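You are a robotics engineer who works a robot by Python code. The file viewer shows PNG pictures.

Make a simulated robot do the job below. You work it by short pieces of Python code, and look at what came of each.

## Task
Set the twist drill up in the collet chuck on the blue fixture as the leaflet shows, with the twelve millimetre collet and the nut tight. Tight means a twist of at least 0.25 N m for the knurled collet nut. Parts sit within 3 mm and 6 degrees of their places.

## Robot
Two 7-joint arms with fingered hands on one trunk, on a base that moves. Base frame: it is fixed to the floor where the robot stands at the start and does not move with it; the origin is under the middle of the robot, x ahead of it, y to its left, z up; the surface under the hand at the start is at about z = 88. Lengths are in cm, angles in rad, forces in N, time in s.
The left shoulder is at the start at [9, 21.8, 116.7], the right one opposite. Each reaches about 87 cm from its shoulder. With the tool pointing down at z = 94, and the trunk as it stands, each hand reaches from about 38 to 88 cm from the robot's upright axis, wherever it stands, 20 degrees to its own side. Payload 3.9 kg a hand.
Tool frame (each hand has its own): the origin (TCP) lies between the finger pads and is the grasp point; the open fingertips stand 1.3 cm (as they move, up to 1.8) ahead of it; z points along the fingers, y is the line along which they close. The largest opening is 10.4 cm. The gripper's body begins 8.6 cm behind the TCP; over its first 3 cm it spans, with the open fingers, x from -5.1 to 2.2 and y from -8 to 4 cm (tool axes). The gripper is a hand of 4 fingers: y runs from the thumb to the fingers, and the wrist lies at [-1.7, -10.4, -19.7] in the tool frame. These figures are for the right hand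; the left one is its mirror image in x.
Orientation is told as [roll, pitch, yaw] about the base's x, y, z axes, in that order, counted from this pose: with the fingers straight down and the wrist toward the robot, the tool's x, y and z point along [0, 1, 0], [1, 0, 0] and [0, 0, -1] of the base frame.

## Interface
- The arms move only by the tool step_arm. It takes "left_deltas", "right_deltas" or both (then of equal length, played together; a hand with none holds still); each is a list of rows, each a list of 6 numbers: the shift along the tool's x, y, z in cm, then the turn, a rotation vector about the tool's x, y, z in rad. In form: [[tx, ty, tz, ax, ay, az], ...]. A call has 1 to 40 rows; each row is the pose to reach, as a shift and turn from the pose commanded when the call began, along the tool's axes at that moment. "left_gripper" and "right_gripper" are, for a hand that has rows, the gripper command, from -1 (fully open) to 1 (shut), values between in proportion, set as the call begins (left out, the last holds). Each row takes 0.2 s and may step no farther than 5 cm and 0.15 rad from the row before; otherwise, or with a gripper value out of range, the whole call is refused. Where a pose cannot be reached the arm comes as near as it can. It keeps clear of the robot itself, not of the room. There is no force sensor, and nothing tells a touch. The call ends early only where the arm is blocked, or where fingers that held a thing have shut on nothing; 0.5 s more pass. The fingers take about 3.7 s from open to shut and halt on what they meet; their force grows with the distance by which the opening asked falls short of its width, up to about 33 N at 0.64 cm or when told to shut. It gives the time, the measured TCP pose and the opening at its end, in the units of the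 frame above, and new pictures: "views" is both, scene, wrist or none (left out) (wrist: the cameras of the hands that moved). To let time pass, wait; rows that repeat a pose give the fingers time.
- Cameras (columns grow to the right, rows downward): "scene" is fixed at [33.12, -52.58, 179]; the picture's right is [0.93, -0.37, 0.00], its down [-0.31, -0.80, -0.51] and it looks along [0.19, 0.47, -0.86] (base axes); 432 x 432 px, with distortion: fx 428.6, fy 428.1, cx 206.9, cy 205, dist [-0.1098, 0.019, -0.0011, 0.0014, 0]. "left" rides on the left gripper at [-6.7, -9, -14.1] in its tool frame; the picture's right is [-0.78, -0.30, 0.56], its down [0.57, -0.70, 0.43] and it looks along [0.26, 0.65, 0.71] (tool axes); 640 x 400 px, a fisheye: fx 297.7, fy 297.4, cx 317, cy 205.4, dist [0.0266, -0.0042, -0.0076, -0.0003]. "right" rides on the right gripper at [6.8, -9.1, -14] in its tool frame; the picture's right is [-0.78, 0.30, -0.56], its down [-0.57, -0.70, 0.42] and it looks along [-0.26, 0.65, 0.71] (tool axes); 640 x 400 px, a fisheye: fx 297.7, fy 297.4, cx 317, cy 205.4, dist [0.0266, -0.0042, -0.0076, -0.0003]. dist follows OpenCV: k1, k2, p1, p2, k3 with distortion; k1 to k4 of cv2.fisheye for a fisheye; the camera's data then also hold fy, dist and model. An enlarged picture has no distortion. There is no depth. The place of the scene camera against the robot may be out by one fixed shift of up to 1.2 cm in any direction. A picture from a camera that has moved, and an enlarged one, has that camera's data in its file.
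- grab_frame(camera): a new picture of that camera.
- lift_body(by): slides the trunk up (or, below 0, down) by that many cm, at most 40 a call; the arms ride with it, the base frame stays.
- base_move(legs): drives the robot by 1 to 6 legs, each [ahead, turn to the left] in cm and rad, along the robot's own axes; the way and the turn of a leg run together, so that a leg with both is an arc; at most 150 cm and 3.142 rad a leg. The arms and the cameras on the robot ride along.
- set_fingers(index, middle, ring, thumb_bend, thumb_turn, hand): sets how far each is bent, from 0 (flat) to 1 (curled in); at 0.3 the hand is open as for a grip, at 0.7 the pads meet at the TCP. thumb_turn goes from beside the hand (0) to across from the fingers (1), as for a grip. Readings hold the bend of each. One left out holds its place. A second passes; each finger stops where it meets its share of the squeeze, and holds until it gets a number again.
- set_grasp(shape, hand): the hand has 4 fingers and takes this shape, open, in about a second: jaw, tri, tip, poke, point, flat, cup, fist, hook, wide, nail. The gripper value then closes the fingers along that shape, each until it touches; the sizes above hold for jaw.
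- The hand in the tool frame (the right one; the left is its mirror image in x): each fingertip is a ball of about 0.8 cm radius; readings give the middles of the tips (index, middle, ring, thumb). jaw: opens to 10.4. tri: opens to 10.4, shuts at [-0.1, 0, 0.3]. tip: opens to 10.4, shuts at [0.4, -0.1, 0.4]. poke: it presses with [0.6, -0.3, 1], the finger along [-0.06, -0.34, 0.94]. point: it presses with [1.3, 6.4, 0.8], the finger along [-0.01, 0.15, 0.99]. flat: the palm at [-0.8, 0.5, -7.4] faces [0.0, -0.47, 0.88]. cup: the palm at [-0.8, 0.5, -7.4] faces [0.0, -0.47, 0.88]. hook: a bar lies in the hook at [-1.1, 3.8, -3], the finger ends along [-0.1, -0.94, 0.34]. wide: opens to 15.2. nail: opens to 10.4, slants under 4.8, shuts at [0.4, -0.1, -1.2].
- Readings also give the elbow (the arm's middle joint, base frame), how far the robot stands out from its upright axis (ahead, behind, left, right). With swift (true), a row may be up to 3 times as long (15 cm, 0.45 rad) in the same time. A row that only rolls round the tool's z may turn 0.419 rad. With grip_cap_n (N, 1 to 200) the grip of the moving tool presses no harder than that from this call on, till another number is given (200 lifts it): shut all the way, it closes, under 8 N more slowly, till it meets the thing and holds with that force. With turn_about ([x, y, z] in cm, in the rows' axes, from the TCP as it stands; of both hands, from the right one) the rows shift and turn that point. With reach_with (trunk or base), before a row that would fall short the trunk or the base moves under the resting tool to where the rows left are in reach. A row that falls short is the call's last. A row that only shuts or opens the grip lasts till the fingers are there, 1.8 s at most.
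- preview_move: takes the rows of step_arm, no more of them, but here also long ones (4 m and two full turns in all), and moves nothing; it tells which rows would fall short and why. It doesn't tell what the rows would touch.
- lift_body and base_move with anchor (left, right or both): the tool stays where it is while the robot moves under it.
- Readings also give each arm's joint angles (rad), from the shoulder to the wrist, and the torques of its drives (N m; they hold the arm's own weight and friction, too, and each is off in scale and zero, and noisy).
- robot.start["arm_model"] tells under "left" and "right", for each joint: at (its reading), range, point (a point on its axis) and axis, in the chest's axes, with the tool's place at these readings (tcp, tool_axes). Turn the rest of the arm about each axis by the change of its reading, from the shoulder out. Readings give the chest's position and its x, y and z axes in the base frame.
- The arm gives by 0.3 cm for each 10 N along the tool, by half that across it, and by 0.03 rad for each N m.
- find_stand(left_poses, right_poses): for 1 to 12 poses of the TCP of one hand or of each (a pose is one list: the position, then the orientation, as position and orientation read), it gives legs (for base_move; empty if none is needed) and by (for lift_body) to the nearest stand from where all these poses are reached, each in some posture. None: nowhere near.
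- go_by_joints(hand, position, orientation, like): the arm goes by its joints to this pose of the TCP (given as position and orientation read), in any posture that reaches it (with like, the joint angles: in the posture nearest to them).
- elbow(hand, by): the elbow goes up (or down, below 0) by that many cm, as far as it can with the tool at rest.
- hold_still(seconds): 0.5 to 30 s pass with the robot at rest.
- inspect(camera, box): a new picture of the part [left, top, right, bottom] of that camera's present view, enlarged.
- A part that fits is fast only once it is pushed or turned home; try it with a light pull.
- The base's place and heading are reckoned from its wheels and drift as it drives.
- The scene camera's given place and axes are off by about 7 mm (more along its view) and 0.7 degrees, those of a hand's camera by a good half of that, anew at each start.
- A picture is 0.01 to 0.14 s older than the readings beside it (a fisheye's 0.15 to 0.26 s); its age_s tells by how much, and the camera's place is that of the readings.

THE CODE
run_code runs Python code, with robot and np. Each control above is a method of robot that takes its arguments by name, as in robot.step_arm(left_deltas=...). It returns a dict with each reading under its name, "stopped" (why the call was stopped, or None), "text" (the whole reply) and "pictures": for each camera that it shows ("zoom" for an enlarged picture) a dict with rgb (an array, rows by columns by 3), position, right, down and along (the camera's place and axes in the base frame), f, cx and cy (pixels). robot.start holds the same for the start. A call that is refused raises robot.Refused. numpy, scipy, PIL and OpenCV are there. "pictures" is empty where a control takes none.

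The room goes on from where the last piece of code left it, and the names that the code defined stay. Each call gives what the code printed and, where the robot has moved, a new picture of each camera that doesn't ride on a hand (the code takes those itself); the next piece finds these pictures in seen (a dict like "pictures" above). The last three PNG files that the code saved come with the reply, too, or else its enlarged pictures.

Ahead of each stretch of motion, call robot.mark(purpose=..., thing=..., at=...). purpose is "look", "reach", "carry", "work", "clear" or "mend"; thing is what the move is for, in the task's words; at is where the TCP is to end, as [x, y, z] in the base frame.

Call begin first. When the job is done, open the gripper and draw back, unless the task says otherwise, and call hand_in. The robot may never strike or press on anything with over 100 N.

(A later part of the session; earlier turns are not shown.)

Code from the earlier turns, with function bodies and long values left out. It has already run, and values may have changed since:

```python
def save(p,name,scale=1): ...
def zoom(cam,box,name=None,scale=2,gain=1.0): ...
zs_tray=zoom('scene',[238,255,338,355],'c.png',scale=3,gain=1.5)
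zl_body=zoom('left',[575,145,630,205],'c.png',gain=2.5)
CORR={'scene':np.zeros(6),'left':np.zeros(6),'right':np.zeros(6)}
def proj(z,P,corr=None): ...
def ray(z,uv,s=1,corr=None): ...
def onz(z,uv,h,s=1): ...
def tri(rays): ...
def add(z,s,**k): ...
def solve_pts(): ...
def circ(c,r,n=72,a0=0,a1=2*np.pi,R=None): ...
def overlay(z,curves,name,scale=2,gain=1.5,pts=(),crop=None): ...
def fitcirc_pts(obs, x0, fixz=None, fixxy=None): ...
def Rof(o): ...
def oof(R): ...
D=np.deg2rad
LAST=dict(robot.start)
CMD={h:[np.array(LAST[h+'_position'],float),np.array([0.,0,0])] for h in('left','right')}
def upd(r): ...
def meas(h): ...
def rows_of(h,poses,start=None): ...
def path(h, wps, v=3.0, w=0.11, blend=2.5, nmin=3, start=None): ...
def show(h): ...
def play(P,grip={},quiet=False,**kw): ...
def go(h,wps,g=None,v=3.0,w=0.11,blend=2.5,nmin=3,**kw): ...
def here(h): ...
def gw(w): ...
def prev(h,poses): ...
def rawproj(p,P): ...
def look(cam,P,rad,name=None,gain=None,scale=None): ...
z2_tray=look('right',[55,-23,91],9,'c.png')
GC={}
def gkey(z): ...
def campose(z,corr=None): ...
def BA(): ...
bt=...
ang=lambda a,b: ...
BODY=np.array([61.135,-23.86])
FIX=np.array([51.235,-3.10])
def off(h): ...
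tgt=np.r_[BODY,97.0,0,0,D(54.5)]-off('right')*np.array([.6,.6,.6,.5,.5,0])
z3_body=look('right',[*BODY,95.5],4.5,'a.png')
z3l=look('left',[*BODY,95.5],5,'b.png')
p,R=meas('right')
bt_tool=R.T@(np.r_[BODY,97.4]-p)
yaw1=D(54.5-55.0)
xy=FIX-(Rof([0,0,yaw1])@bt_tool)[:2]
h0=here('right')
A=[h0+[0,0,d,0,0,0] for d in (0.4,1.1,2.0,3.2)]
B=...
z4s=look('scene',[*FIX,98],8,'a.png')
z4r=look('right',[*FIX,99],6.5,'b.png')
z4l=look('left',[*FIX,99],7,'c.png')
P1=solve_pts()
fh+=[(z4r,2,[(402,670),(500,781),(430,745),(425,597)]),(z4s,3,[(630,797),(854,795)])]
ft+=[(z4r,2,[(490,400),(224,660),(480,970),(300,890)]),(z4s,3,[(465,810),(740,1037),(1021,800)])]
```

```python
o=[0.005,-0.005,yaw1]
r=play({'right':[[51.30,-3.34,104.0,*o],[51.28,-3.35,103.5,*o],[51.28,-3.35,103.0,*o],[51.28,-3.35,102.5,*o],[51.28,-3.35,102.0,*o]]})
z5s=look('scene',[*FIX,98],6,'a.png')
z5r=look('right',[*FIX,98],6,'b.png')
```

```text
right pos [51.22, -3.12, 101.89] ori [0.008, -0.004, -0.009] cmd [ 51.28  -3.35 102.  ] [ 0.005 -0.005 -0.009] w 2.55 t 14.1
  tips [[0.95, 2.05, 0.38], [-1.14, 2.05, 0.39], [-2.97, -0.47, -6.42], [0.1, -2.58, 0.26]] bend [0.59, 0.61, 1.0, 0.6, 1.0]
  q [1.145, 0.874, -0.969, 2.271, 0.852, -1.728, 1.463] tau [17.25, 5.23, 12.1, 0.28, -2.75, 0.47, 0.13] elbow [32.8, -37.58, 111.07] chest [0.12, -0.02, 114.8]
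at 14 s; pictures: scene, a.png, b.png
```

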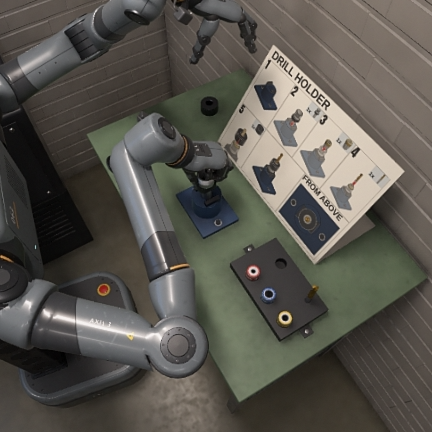

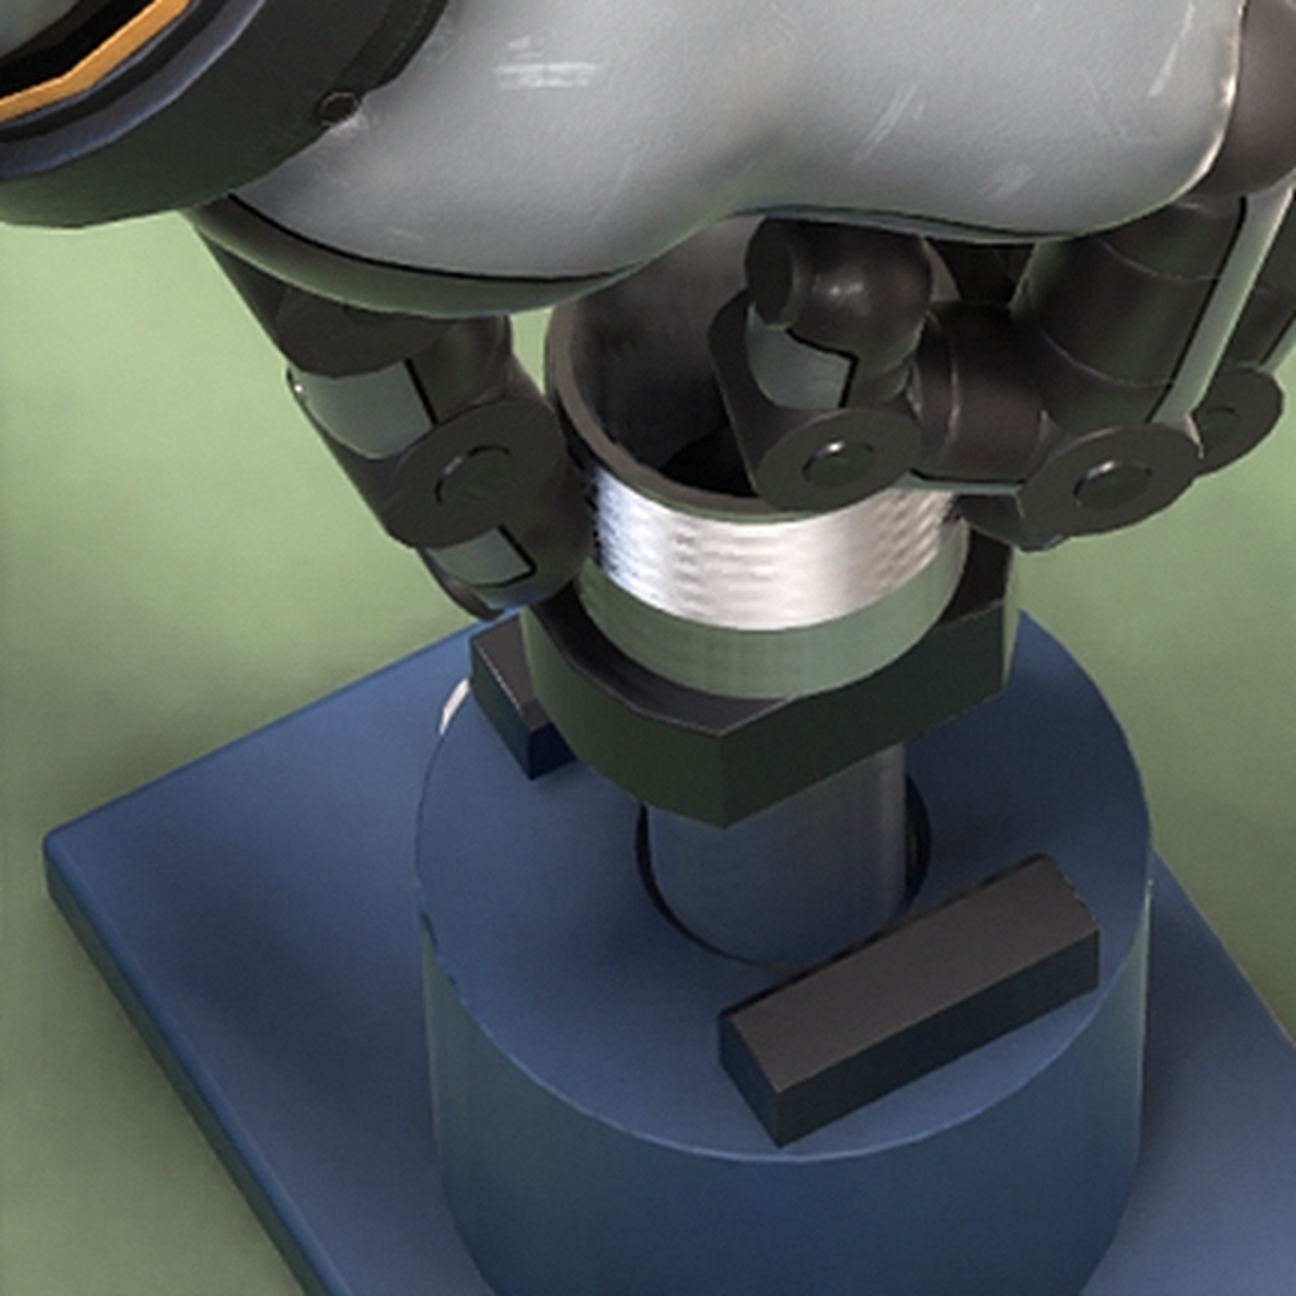

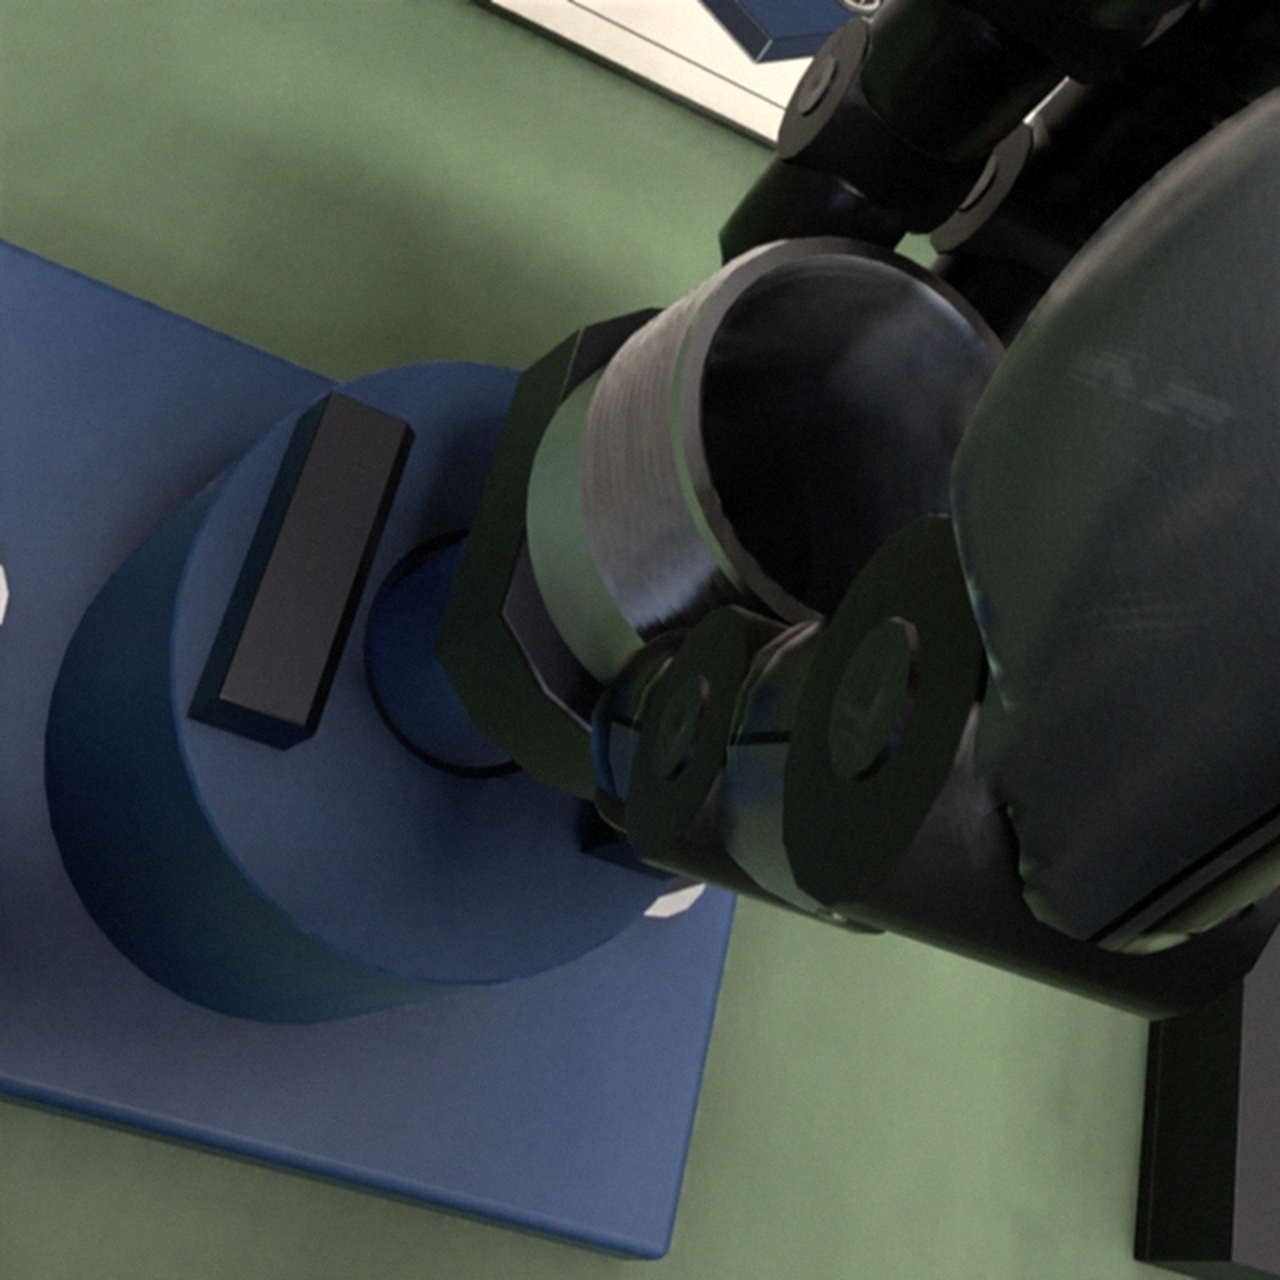

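```python
o=[0.004,-0.002,yaw1]
r=play({'right':[[51.36,-3.43,zz,*o] for zz in (101.5,100.8,100.1,99.5,99.0,98.6,98.25,98.0,97.8)]})
z6s=look('scene',[*FIX,96],6,'a.png')
z6r=look('right',[*FIX,96],6,'b.png')
```

```text
right pos [51.26, -3.17, 98.08] ori [0.009, -0.008, -0.01] cmd [51.36 -3.43 97.8 ] [ 0.004 -0.002 -0.009] w 2.5 t 16.1
  tips [[0.96, 2.19, 0.37], [-1.14, 2.05, 0.39], [-2.97, -0.47, -6.42], [0.01, -2.63, 0.26]] bend [0.59, 0.61, 1.0, 0.6, 1.0]
  q [1.079, 0.876, -1.035, 2.272, 0.749, -1.67, 1.477] tau [12.68, 4.23, 7.98, 0.71, -0.95, 0.07, 0.0] elbow [32.2, -38.19, 109.39] chest [-0.04, -0.13, 114.79]
at 16 s; pictures: scene, a.png, b.png
```

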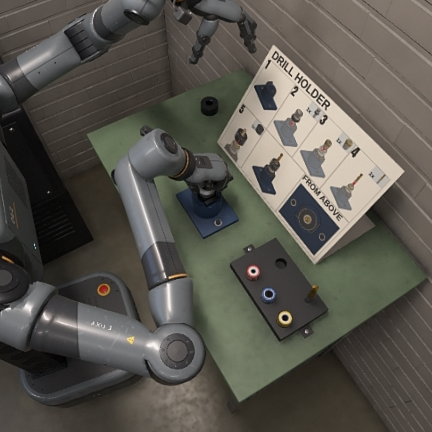

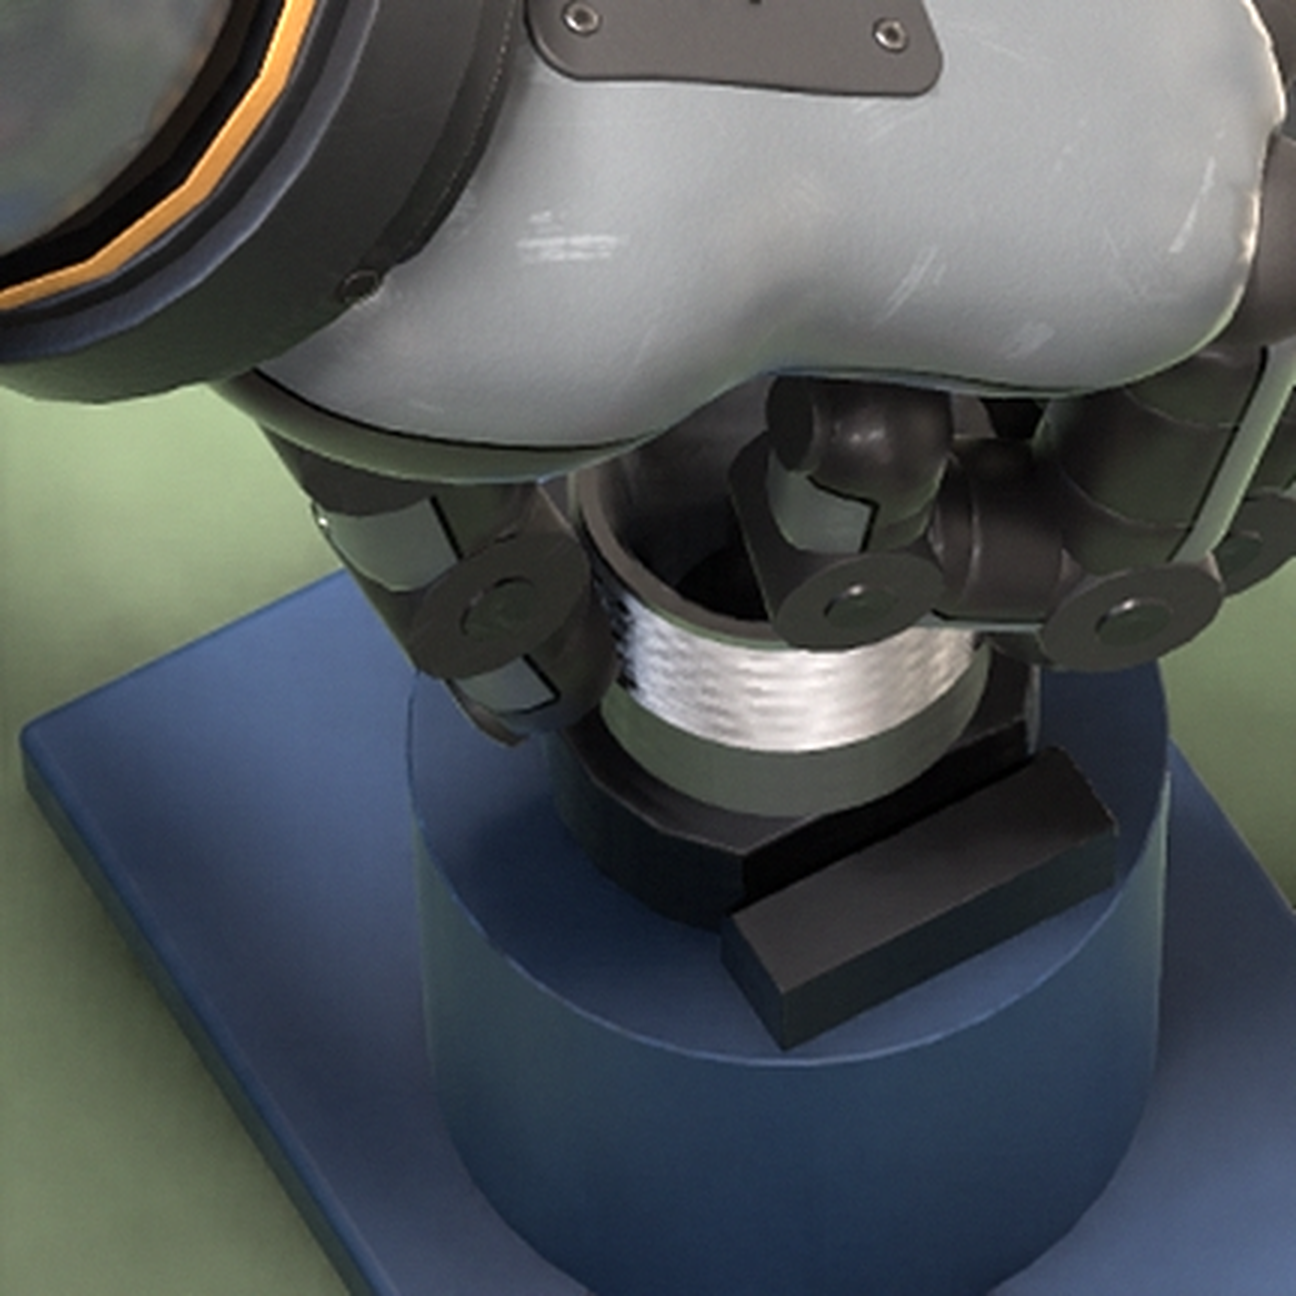

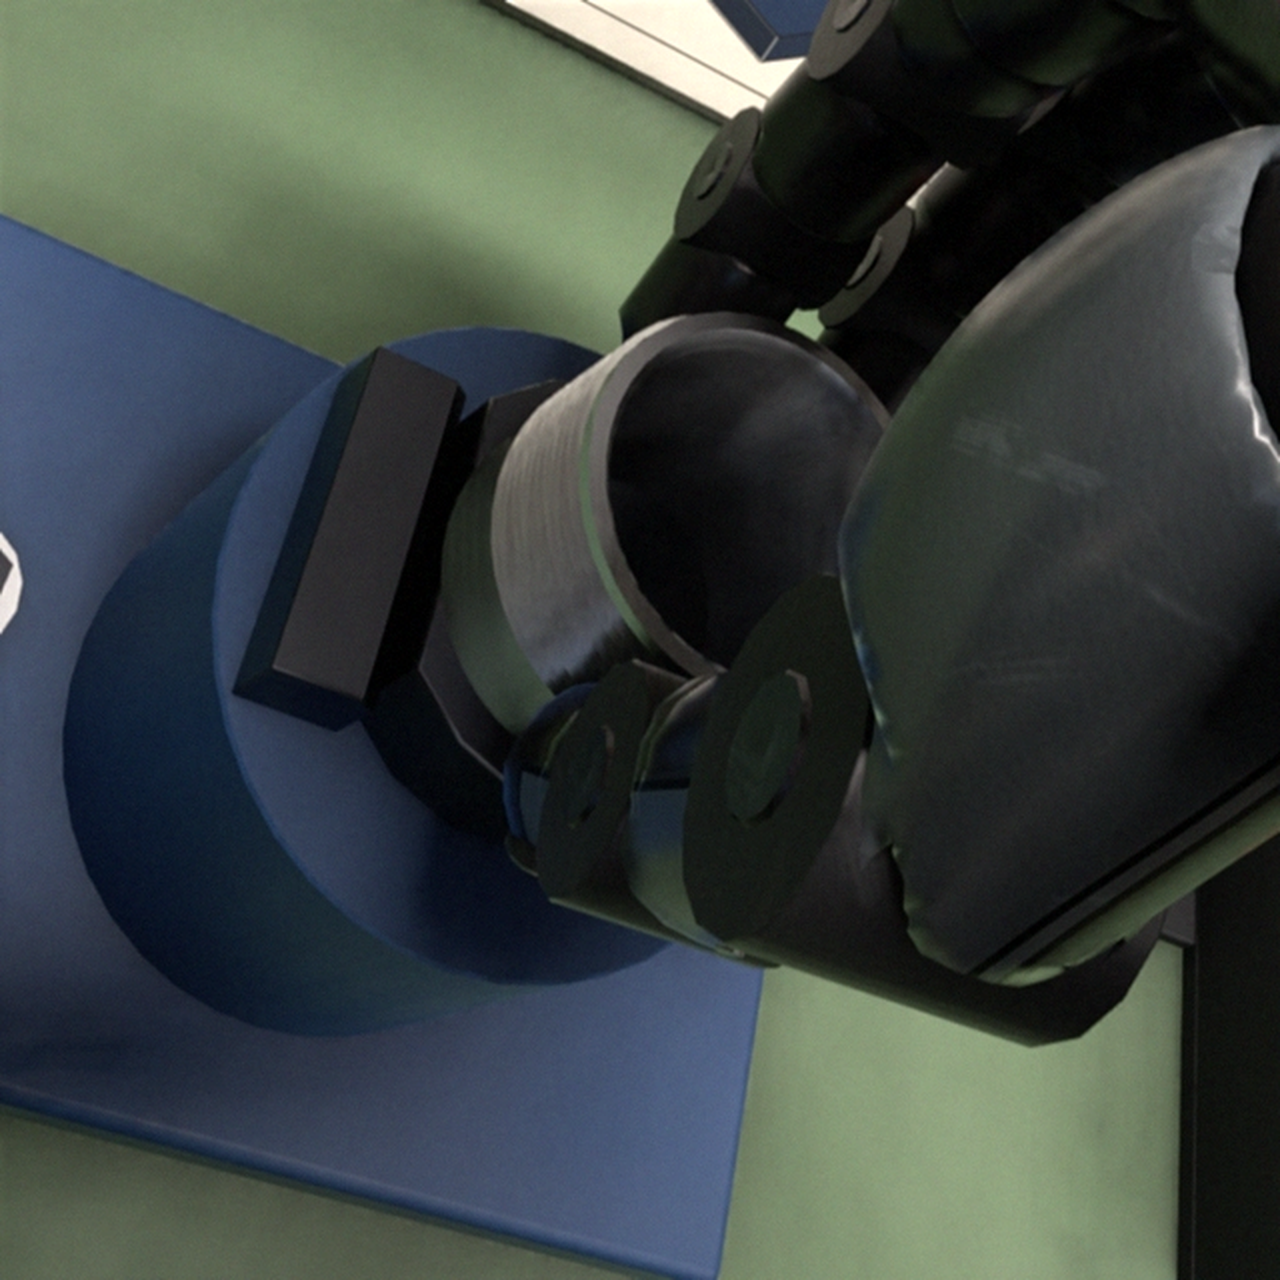

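```python
add(z6r,2,Aof=(379,348),Aon=(273,668))
add(z5r,2,Aof=(332,392),Aon=(220,699),pNR=(662,1253),tNL=(1229,1260))
s=BA(); print(CORR); print(GC); P1=solve_pts()
print('fix',fitcirc_pts(fh,[51,-3,94,1.3]),fitcirc_pts(ft,[51,-3,94,3.5]))
print('body',fitcirc_pts(bt,[61,-23.5,97,2]))
for n in ('yel','red','tNRb','tNL','fl1b'): print(n,P1[n][0])
rc=P1['red'][0]
print('top ring',fitcirc_pts([(zl_body,2,[(929,1110),(1080,1033),(1170,1234),(1000,1190)]),(z2_tray,2,[(676,548),(772,459),(849,530),(750,621)])],[*rc,1.35]))
print('band top',fitcirc_pts([(z3l,2,[(849,1110),(870,1170),(940,1218),(1030,1243),(1120,1247),(1200,1235),(1255,1208)])],[*rc[:2],91.6,1.65],fixxy=rc[:2]))
print('band bot',fitcirc_pts([(z3l,2,[(810,1150),(830,1200),(890,1243),(960,1268),(1000,1277)])],[*rc[:2],91,1.65],fixxy=rc[:2]))
yc=P1['yel'][0]
overlay(zs_tray,[circ(yc,1.35),circ(yc-[0,0,.45],1.65),circ(yc-[0,0,1.3],1.65),circ(yc-[0,0,2.2],1.52)],'a.png',scale=5,crop=(700,1050,1300,1650))
for y in (0,20): print(prev('right',[[*FIX,103,0,0,0],[*yc[:2],103,0,0,D(y)],[*yc[:2],91.7,0,0,D(y)]]))
```

```text
{'scene': array([-0.614,  0.426, -0.645, -0.   , -0.005,  0.   ]), 'left': array([ 0.209,  0.173, -0.504,  0.007, -0.009,  0.002]), 'right': array([ 0.343,  0.019,  0.151, -0.002,  0.007,  0.002])}
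{('left', 0.0): array([ 0.002,  0.002, -0.003,  0.   , -0.   ,  0.   ]), ('right', 0.0): array([-0.004,  0.007,  0.018,  0.   ,  0.   , -0.   ]), ('right', 4.0): array([ 0.006, -0.008, -0.001,  0.   , -0.   ,  0.001]), ('right', 7.8): array([ 0.002,  0.007,  0.   , -0.   ,  0.   , -0.   ]), ('right', 12.7): array([-0.136, -0.049,  0.012,  0.003, -0.005,  0.001]), ('right', 14.1): array([ 0.015,  0.017, -0.058, -0.003,  0.001, -0.001]), ('right', 16.1): array([ 0.017,  0.006,  0.002, -0.   ,  0.   , -0.   ])}
fix (array([51.192, -3.196, 94.09 ,  1.444]), np.float64(0.006703719798773271)) (array([51.202, -3.181, 94.043,  3.592]), np.float64(0.02912762655785756))
body (array([ 61.025, -23.92 ,  97.565,   1.705]), np.float64(0.016842341980439463))
yel [ 55.834 -35.922  92.115]
red [ 53.96 -24.03  92.12]
tNRb [ 53.608 -39.295  87.622]
tNL [ 50.503 -19.512  89.85 ]
fl1b [ 60.094 -21.786  93.013]
top ring (array([ 53.96 , -24.029,  92.176,   1.368]), np.float64(0.020929456752544873))
band top (array([ 53.96 , -24.03 ,  91.749,   1.586]), np.float64(0.014233371058623108))
band bot (array([ 53.96 , -24.03 ,  90.453,   1.512]), np.float64(0.022772563708703102))
every row is in reach
right fingertips at the last pose, as now bent (base frame): [[57.9, -34.9, 91.1], [57.7, -36.9, 91.1], [55.2, -38.8, 97.9], [53.1, -35.8, 91.3]]
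every row is in reach
right fingertips at the last pose, as now bent (base frame): [[57.5, -34.2, 91.1], [58.0, -36.2, 91.1], [56.3, -38.8, 97.9], [53.3, -36.7, 91.3]]
at 16 s; pictures: scene, a.png
```

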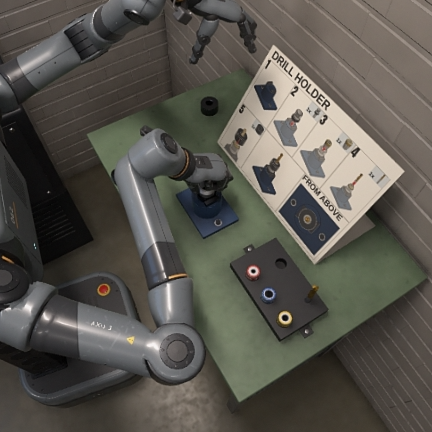

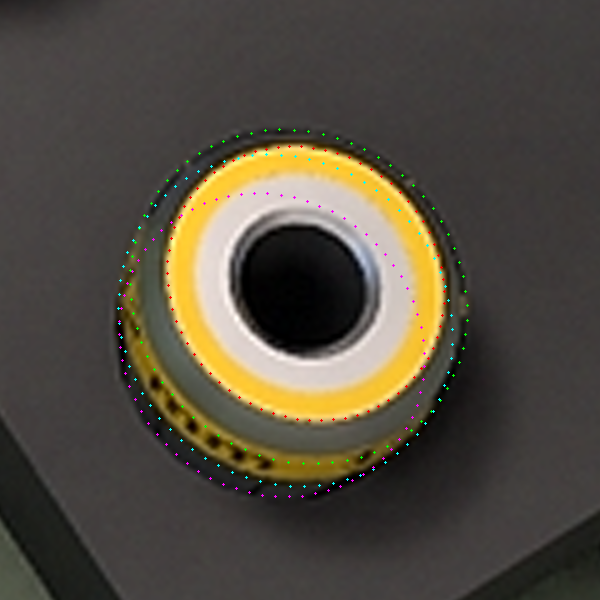

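```python
FIX=np.array([51.2,-3.19]); YEL=np.array([55.83,-35.92])
robot.mark(purpose='clear',thing='collet chuck body',at=[51.3,-3.4,102.0])
play({'right':[here('right')]},{'right':gw(5.4)})
robot.mark(purpose='reach',thing='twelve millimetre collet',at=[55.83,-35.92,91.7])
yc_=D(-28)
P=path('right',[[51.36,-3.43,103,0,0,0],[*YEL,103,0,0,yc_],[*YEL,94.3,0,0,yc_]],v=3.5,blend=[2.5,5])
r=play({'right':P})
z7r=look('right',[*YEL,91.5],5,'a.png')
z7s=look('scene',[*FIX,96],6,'b.png')
z7l=look('left',[*FIX,96],5,'c.png')
print((proj(z7r,yc)+.5)*2-.5)
```

```text
right pos [51.3, -3.47, 97.75] ori [0.006, -0.005, -0.008] cmd [51.36 -3.43 97.8 ] [ 0.004 -0.002 -0.009] w 5.53 t 17.8
  tips [[1.05, 3.44, 0.43], [-1.14, 3.42, 0.42], [-3.0, -0.72, -5.38], [0.07, -3.5, 0.27]] bend [0.49, 0.49, 0.95, 0.49, 1.0]
  q [1.072, 0.876, -1.042, 2.274, 0.742, -1.667, 1.478] tau [14.97, 4.23, 9.54, 0.46, -1.58, 0.17, 0.1] elbow [32.18, -38.12, 109.43] chest [-0.05, -0.15, 114.78]
right pos [55.71, -35.89, 94.06] ori [-0.001, 0.004, -0.486] cmd [ 55.83 -35.92  94.3 ] [ 0.     0.    -0.489] w 5.53 t 21.4
  tips [[1.05, 3.44, 0.43], [-1.14, 3.42, 0.42], [-3.0, -0.72, -5.38], [0.07, -3.5, 0.27]] bend [0.49, 0.49, 0.95, 0.49, 1.0]
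  q [0.536, 1.559, -0.679, 2.169, 0.857, -1.253, 1.401] tau [10.99, 10.88, 10.51, -0.61, -1.57, 0.25, 0.12] elbow [15.48, -50.52, 115.77] chest [-0.06, -0.06, 115.06]
[[640.309 568.626]]
at 21 s; pictures: scene, a.png, b.png, c.png
```

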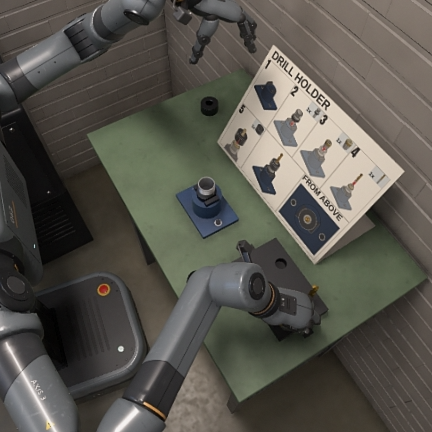

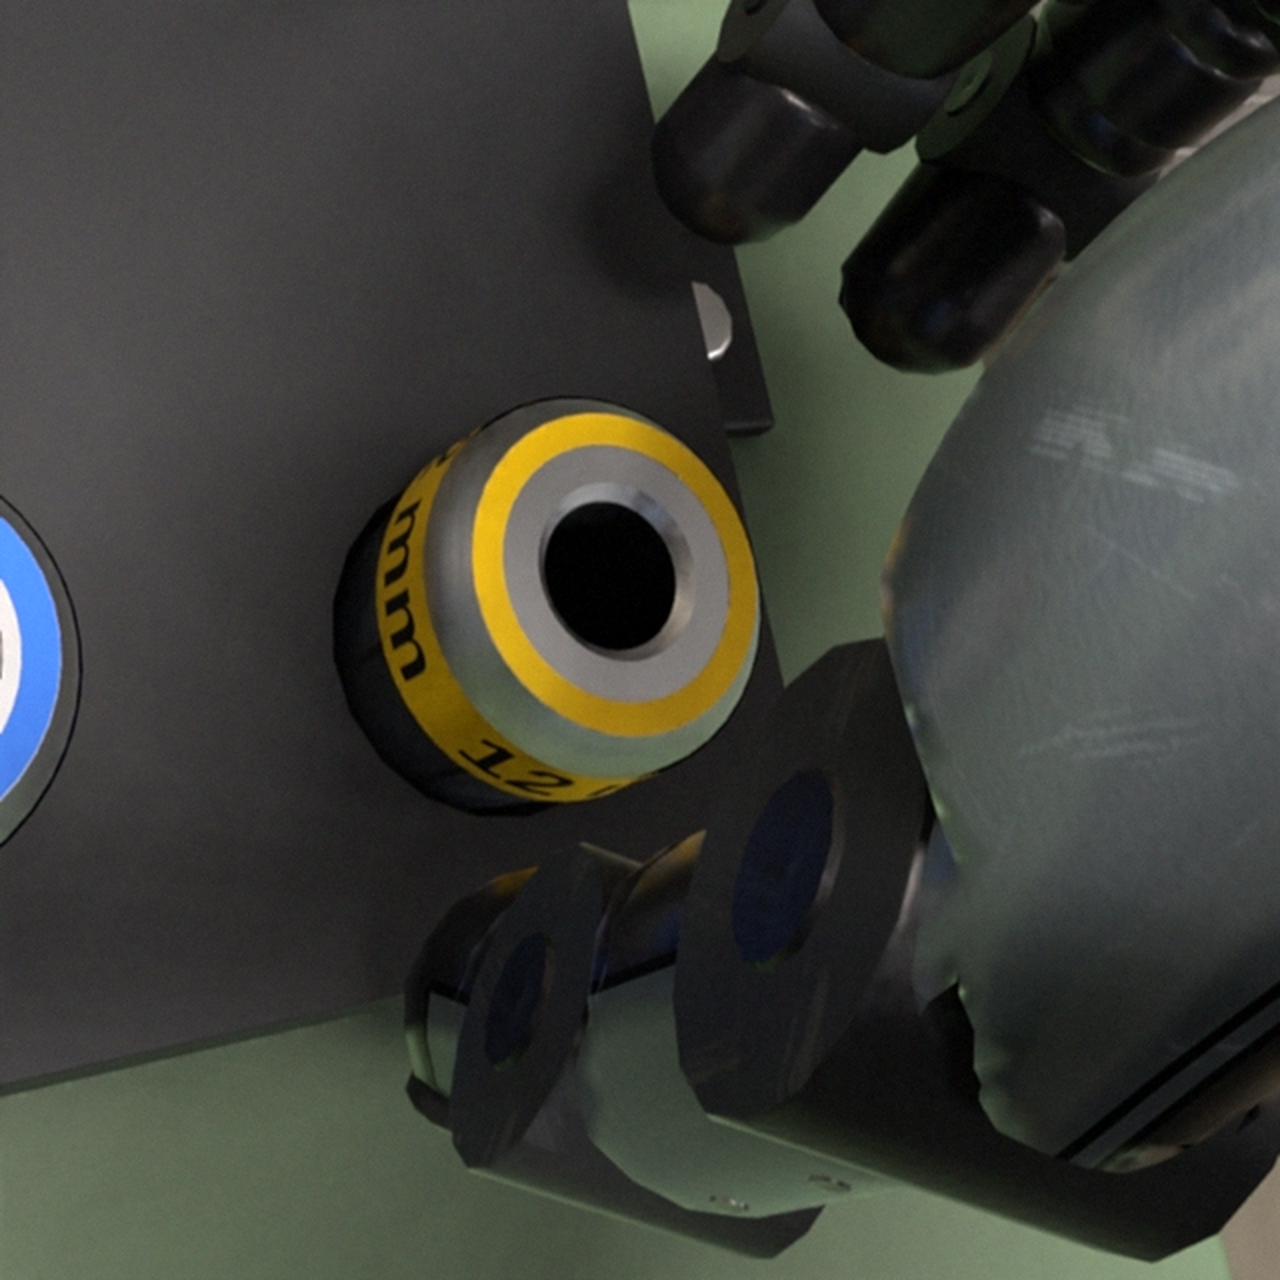

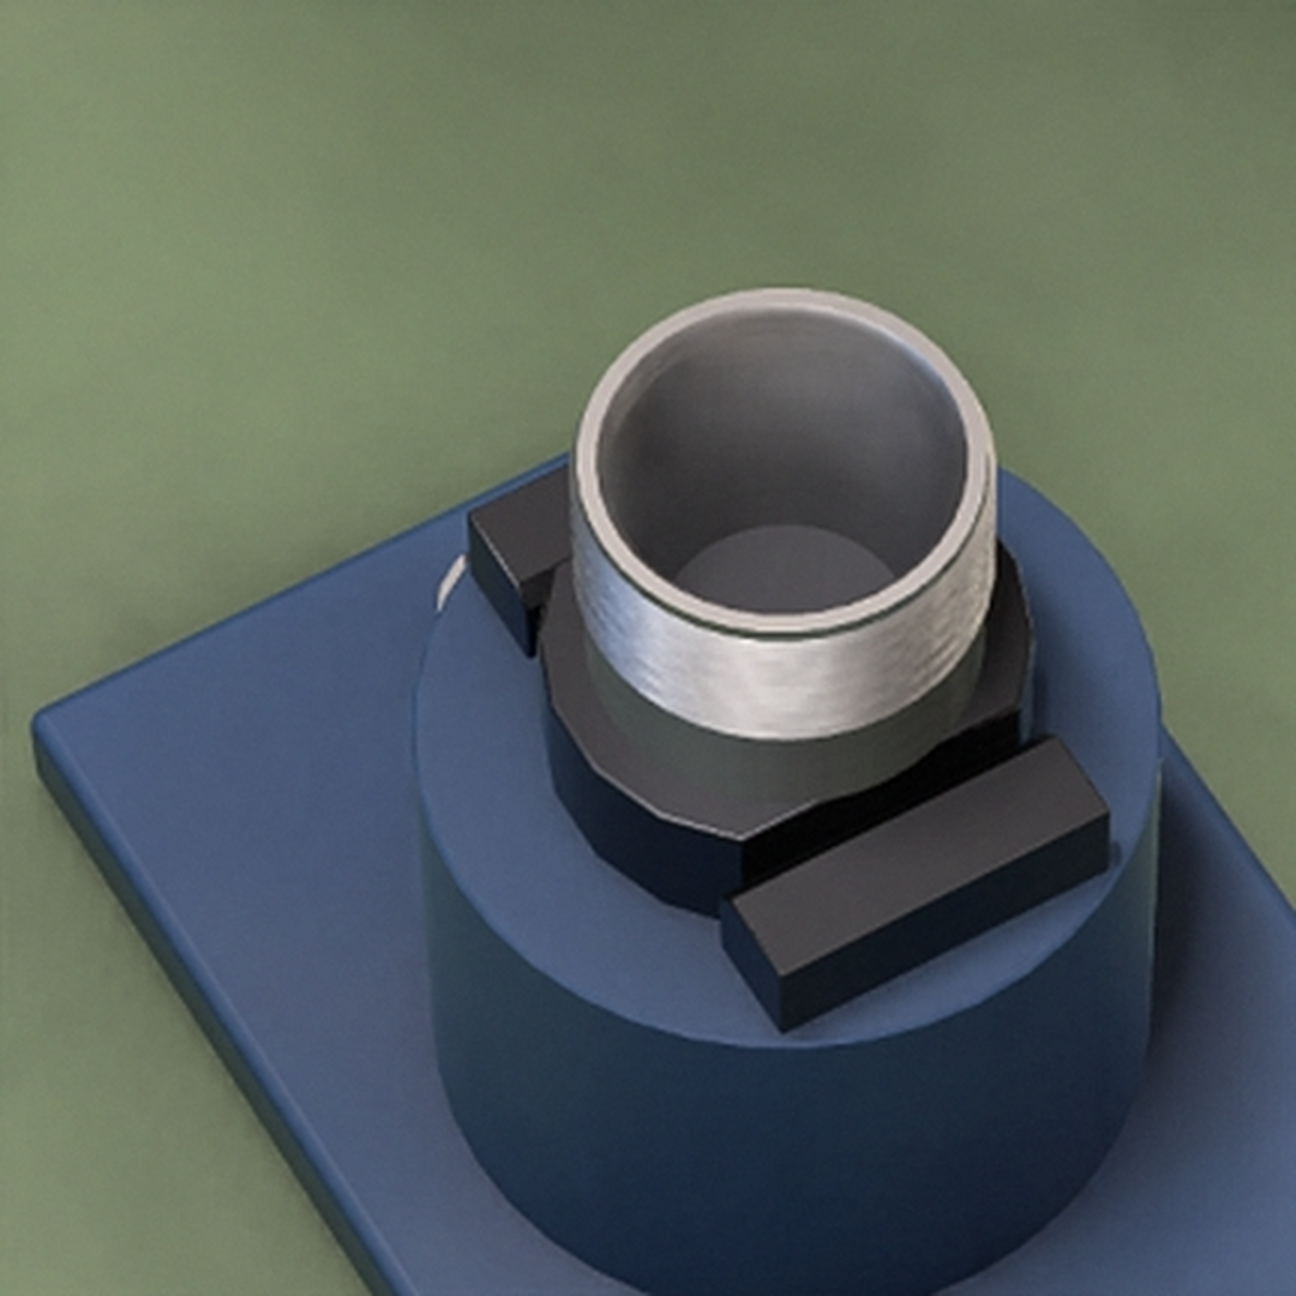

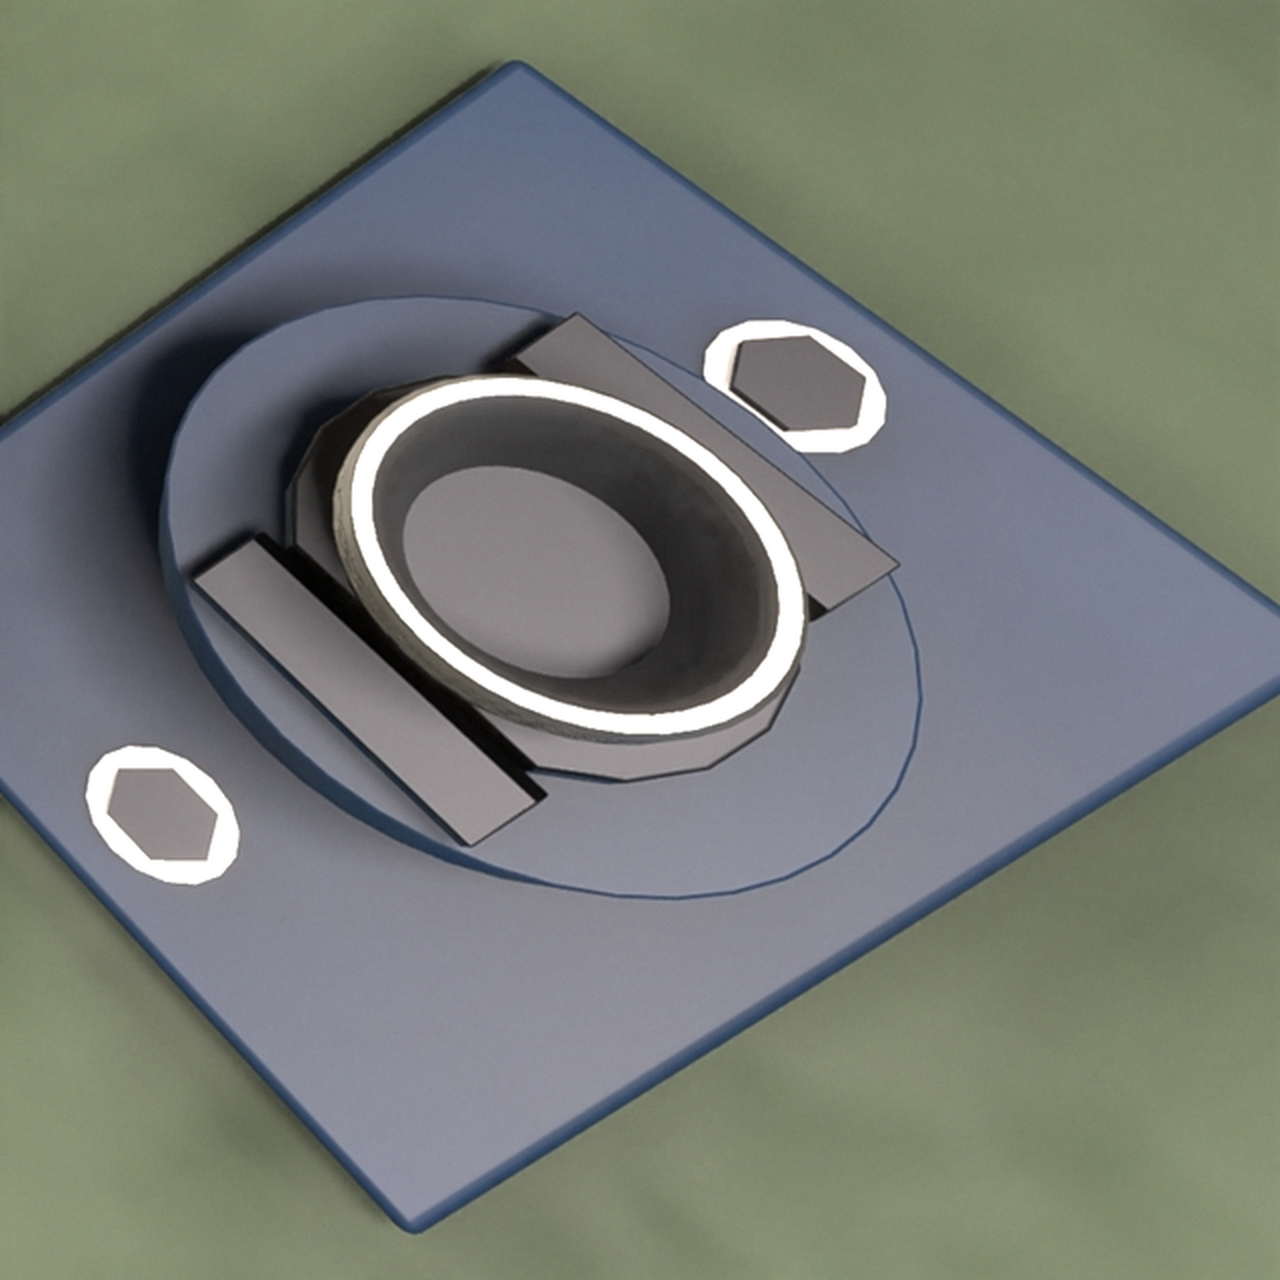

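```python
ring=[(473,545),(485,480),(525,432),(590,412),(660,430),(720,487),(752,560),(757,610),(740,680),(700,721),(640,738),(570,718),(510,660),(482,600)]
print(fitcirc_pts([(z7r,2,ring),(zs_tray,3,[(520,797),(600,717),(686,800),(605,883)])],[*yc,1.35]))
for h in (91.9,92.1,92.3): print(fitcirc_pts([(z7r,2,ring)],[*yc,1.35],fixz=h))
c,_=fitcirc_pts([(z7r,2,ring)],[*yc,1.35],fixz=92.12)
print('band top',fitcirc_pts([(z7r,2,[(424,560),(440,660),(490,725),(550,765),(610,779),(445,472)])],[*c[:2],91.6,1.65],fixxy=c[:2]))
print('band bot',fitcirc_pts([(z7r,2,[(376,590),(392,675),(440,750),(500,790),(560,802),(395,508)])],[*c[:2],91,1.65],fixxy=c[:2]))
print('cham',fitcirc_pts([(z7r,2,[(539,560),(600,482),(693,590),(632,661)])],[*c[:2],92,.7],fixxy=c[:2]))
print('bore',fitcirc_pts([(z7r,2,[(545,565),(603,502),(676,585),(620,650)])],[*c[:2],92,.7],fixxy=c[:2]))
print('seated body top',fitcirc_pts([(z7s,3,[(596,455),(785,305),(970,455),(782,614)]),(z7l,2,[(372,500),(510,395),(779,605),(640,714)])],[*FIX,98.6,1.7]))
print('floor',fitcirc_pts([(z7s,3,[(675,580),(720,540),(785,524),(850,538),(895,578)]),(z7l,2,[(402,540),(497,465),(669,600),(575,677)])],[*FIX,95.6,1.2]))
print(tri([ray(z7s,(784,974),3),ray(z7l,(900,565),2)]),P1['Bon'][0])
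```

```text
(array([ 55.892, -35.883,  91.865,   1.352]), np.float64(0.02131227989871702))
(array([ 55.878, -35.862,  91.9  ,   1.345]), np.float64(0.02256781208485256))
(array([ 55.816, -35.741,  92.1  ,   1.328]), np.float64(0.022288629305586186))
(array([ 55.754, -35.619,  92.3  ,   1.311]), np.float64(0.02200942043914789))
band top (array([ 55.81 , -35.728,  91.731,   1.57 ]), np.float64(0.013833342283066562))
band bot (array([ 55.81 , -35.728,  90.934,   1.597]), np.float64(0.004734919339486237))
cham (array([ 55.81 , -35.728,  92.083,   0.727]), np.float64(0.011327447750447986))
bore (array([ 55.81 , -35.728,  91.978,   0.611]), np.float64(0.0026491275661457577))
seated body top (array([51.082, -3.223, 98.761,  1.707]), np.float64(0.053871983843664206))
floor (array([51.142, -3.252, 95.765,  1.227]), np.float64(0.05308554872353595))
(array([49.835, -6.424, 95.22 ]), [np.float64(0.08796324466790813), np.float64(0.08796324466790197)]) [49.888 -6.428 95.192]
at 21 s; pictures: none, as the robot has not moved
```

```python
go('right',[[56.0,-35.9,91.8,0,0,yc_]],v=1.5)
r=play({'right':[here('right')]},{'right':1},grip_cap_n=12)
z8r=look('right',[*YEL,91.5],5,'a.png')
```

```text
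right pos [55.73, -35.88, 91.71] ori [0.0, 0.0, -0.487] cmd [ 56.  -35.9  91.8] [ 0.     0.    -0.489] w 5.46 t 22.5
  tips [[1.05, 3.44, 0.43], [-1.14, 3.42, 0.42], [-3.0, -0.72, -5.38], [0.07, -3.5, 0.27]] bend [0.49, 0.49, 0.95, 0.49, 1.0]
  q [0.506, 1.524, -0.709, 2.152, 0.789, -1.229, 1.422] tau [10.12, 10.23, 9.04, -0.59, -1.11, 0.22, 0.11] elbow [15.5, -50.24, 114.35] chest [-0.09, -0.03, 115.06]
right pos [55.8, -35.83, 91.71] ori [0.002, 0.0, -0.487] cmd [ 56.  -35.9  91.8] [ 0.     0.    -0.489] w 2.22 t 24.6
  tips [[0.78, 1.84, 0.38], [-1.1, 1.66, 0.34], [-3.06, -0.65, -5.9], [-0.03, -2.22, 0.37]] bend [0.62, 0.63, 0.98, 0.6, 1.0]
  q [0.506, 1.524, -0.709, 2.152, 0.789, -1.227, 1.424] tau [9.76, 9.99, 8.24, 0.0, -0.49, -0.34, -0.06] elbow [15.5, -50.24, 114.35] chest [-0.06, -0.03, 115.06]
at 25 s; pictures: scene, a.png
```

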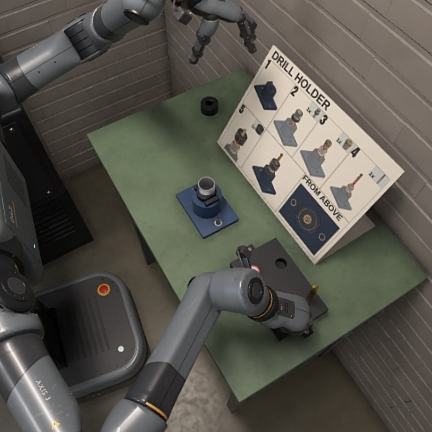

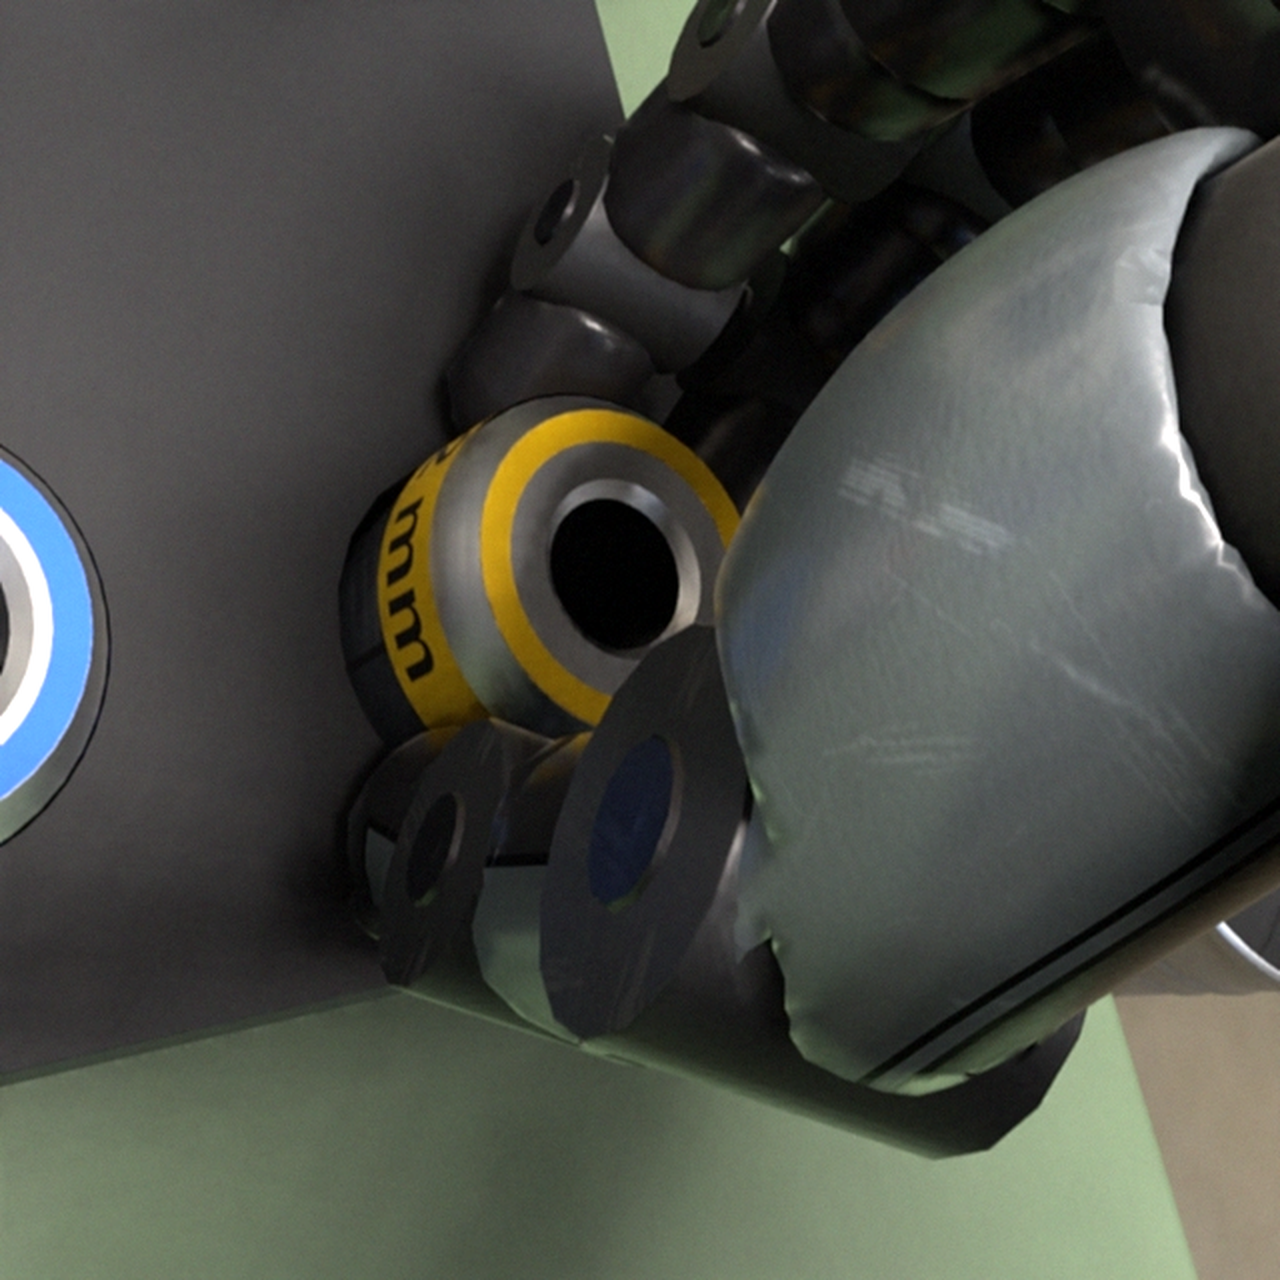

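```python
robot.mark(purpose='carry',thing='twelve millimetre collet',at=[51.25,-3.3,99.7])
h0=here('right')
A=[h0+[0,0,d,0,0,0] for d in (0.4,1.1,2.0,3.2)]
B=path('right',[[56.0,-35.9,104.8,0,0,yc_],[51.27,-3.33,104.8,0,0,0],[51.27,-3.33,103.1,0,0,0]],v=3.2,w=0.11,blend=[7,1.5],start=(A[-1][:3],A[-1][3:]))
r=play({'right':np.r_[A,B]})
z9s=look('scene',[*FIX,100],6,'a.png')
z9r=look('right',[*FIX,100],5.5,'b.png')
```

```text
right pos [51.22, -3.21, 103.1] ori [0.0, 0.002, 0.0] cmd [ 51.27  -3.33 103.1 ] [0. 0. 0.] w 2.17 t 29.0
  tips [[0.78, 1.84, 0.38], [-1.07, 1.61, 0.4], [-2.99, -0.38, -6.48], [-0.03, -2.22, 0.37]] bend [0.62, 0.64, 1.0, 0.6, 1.0]
  q [1.169, 0.876, -0.949, 2.264, 0.89, -1.742, 1.447] tau [15.07, 5.13, 10.38, 0.04, -1.92, 0.36, 0.11] elbow [33.16, -37.53, 112.1] chest [0.01, 0.01, 114.82]
at 29 s; pictures: scene, a.png, b.png
```

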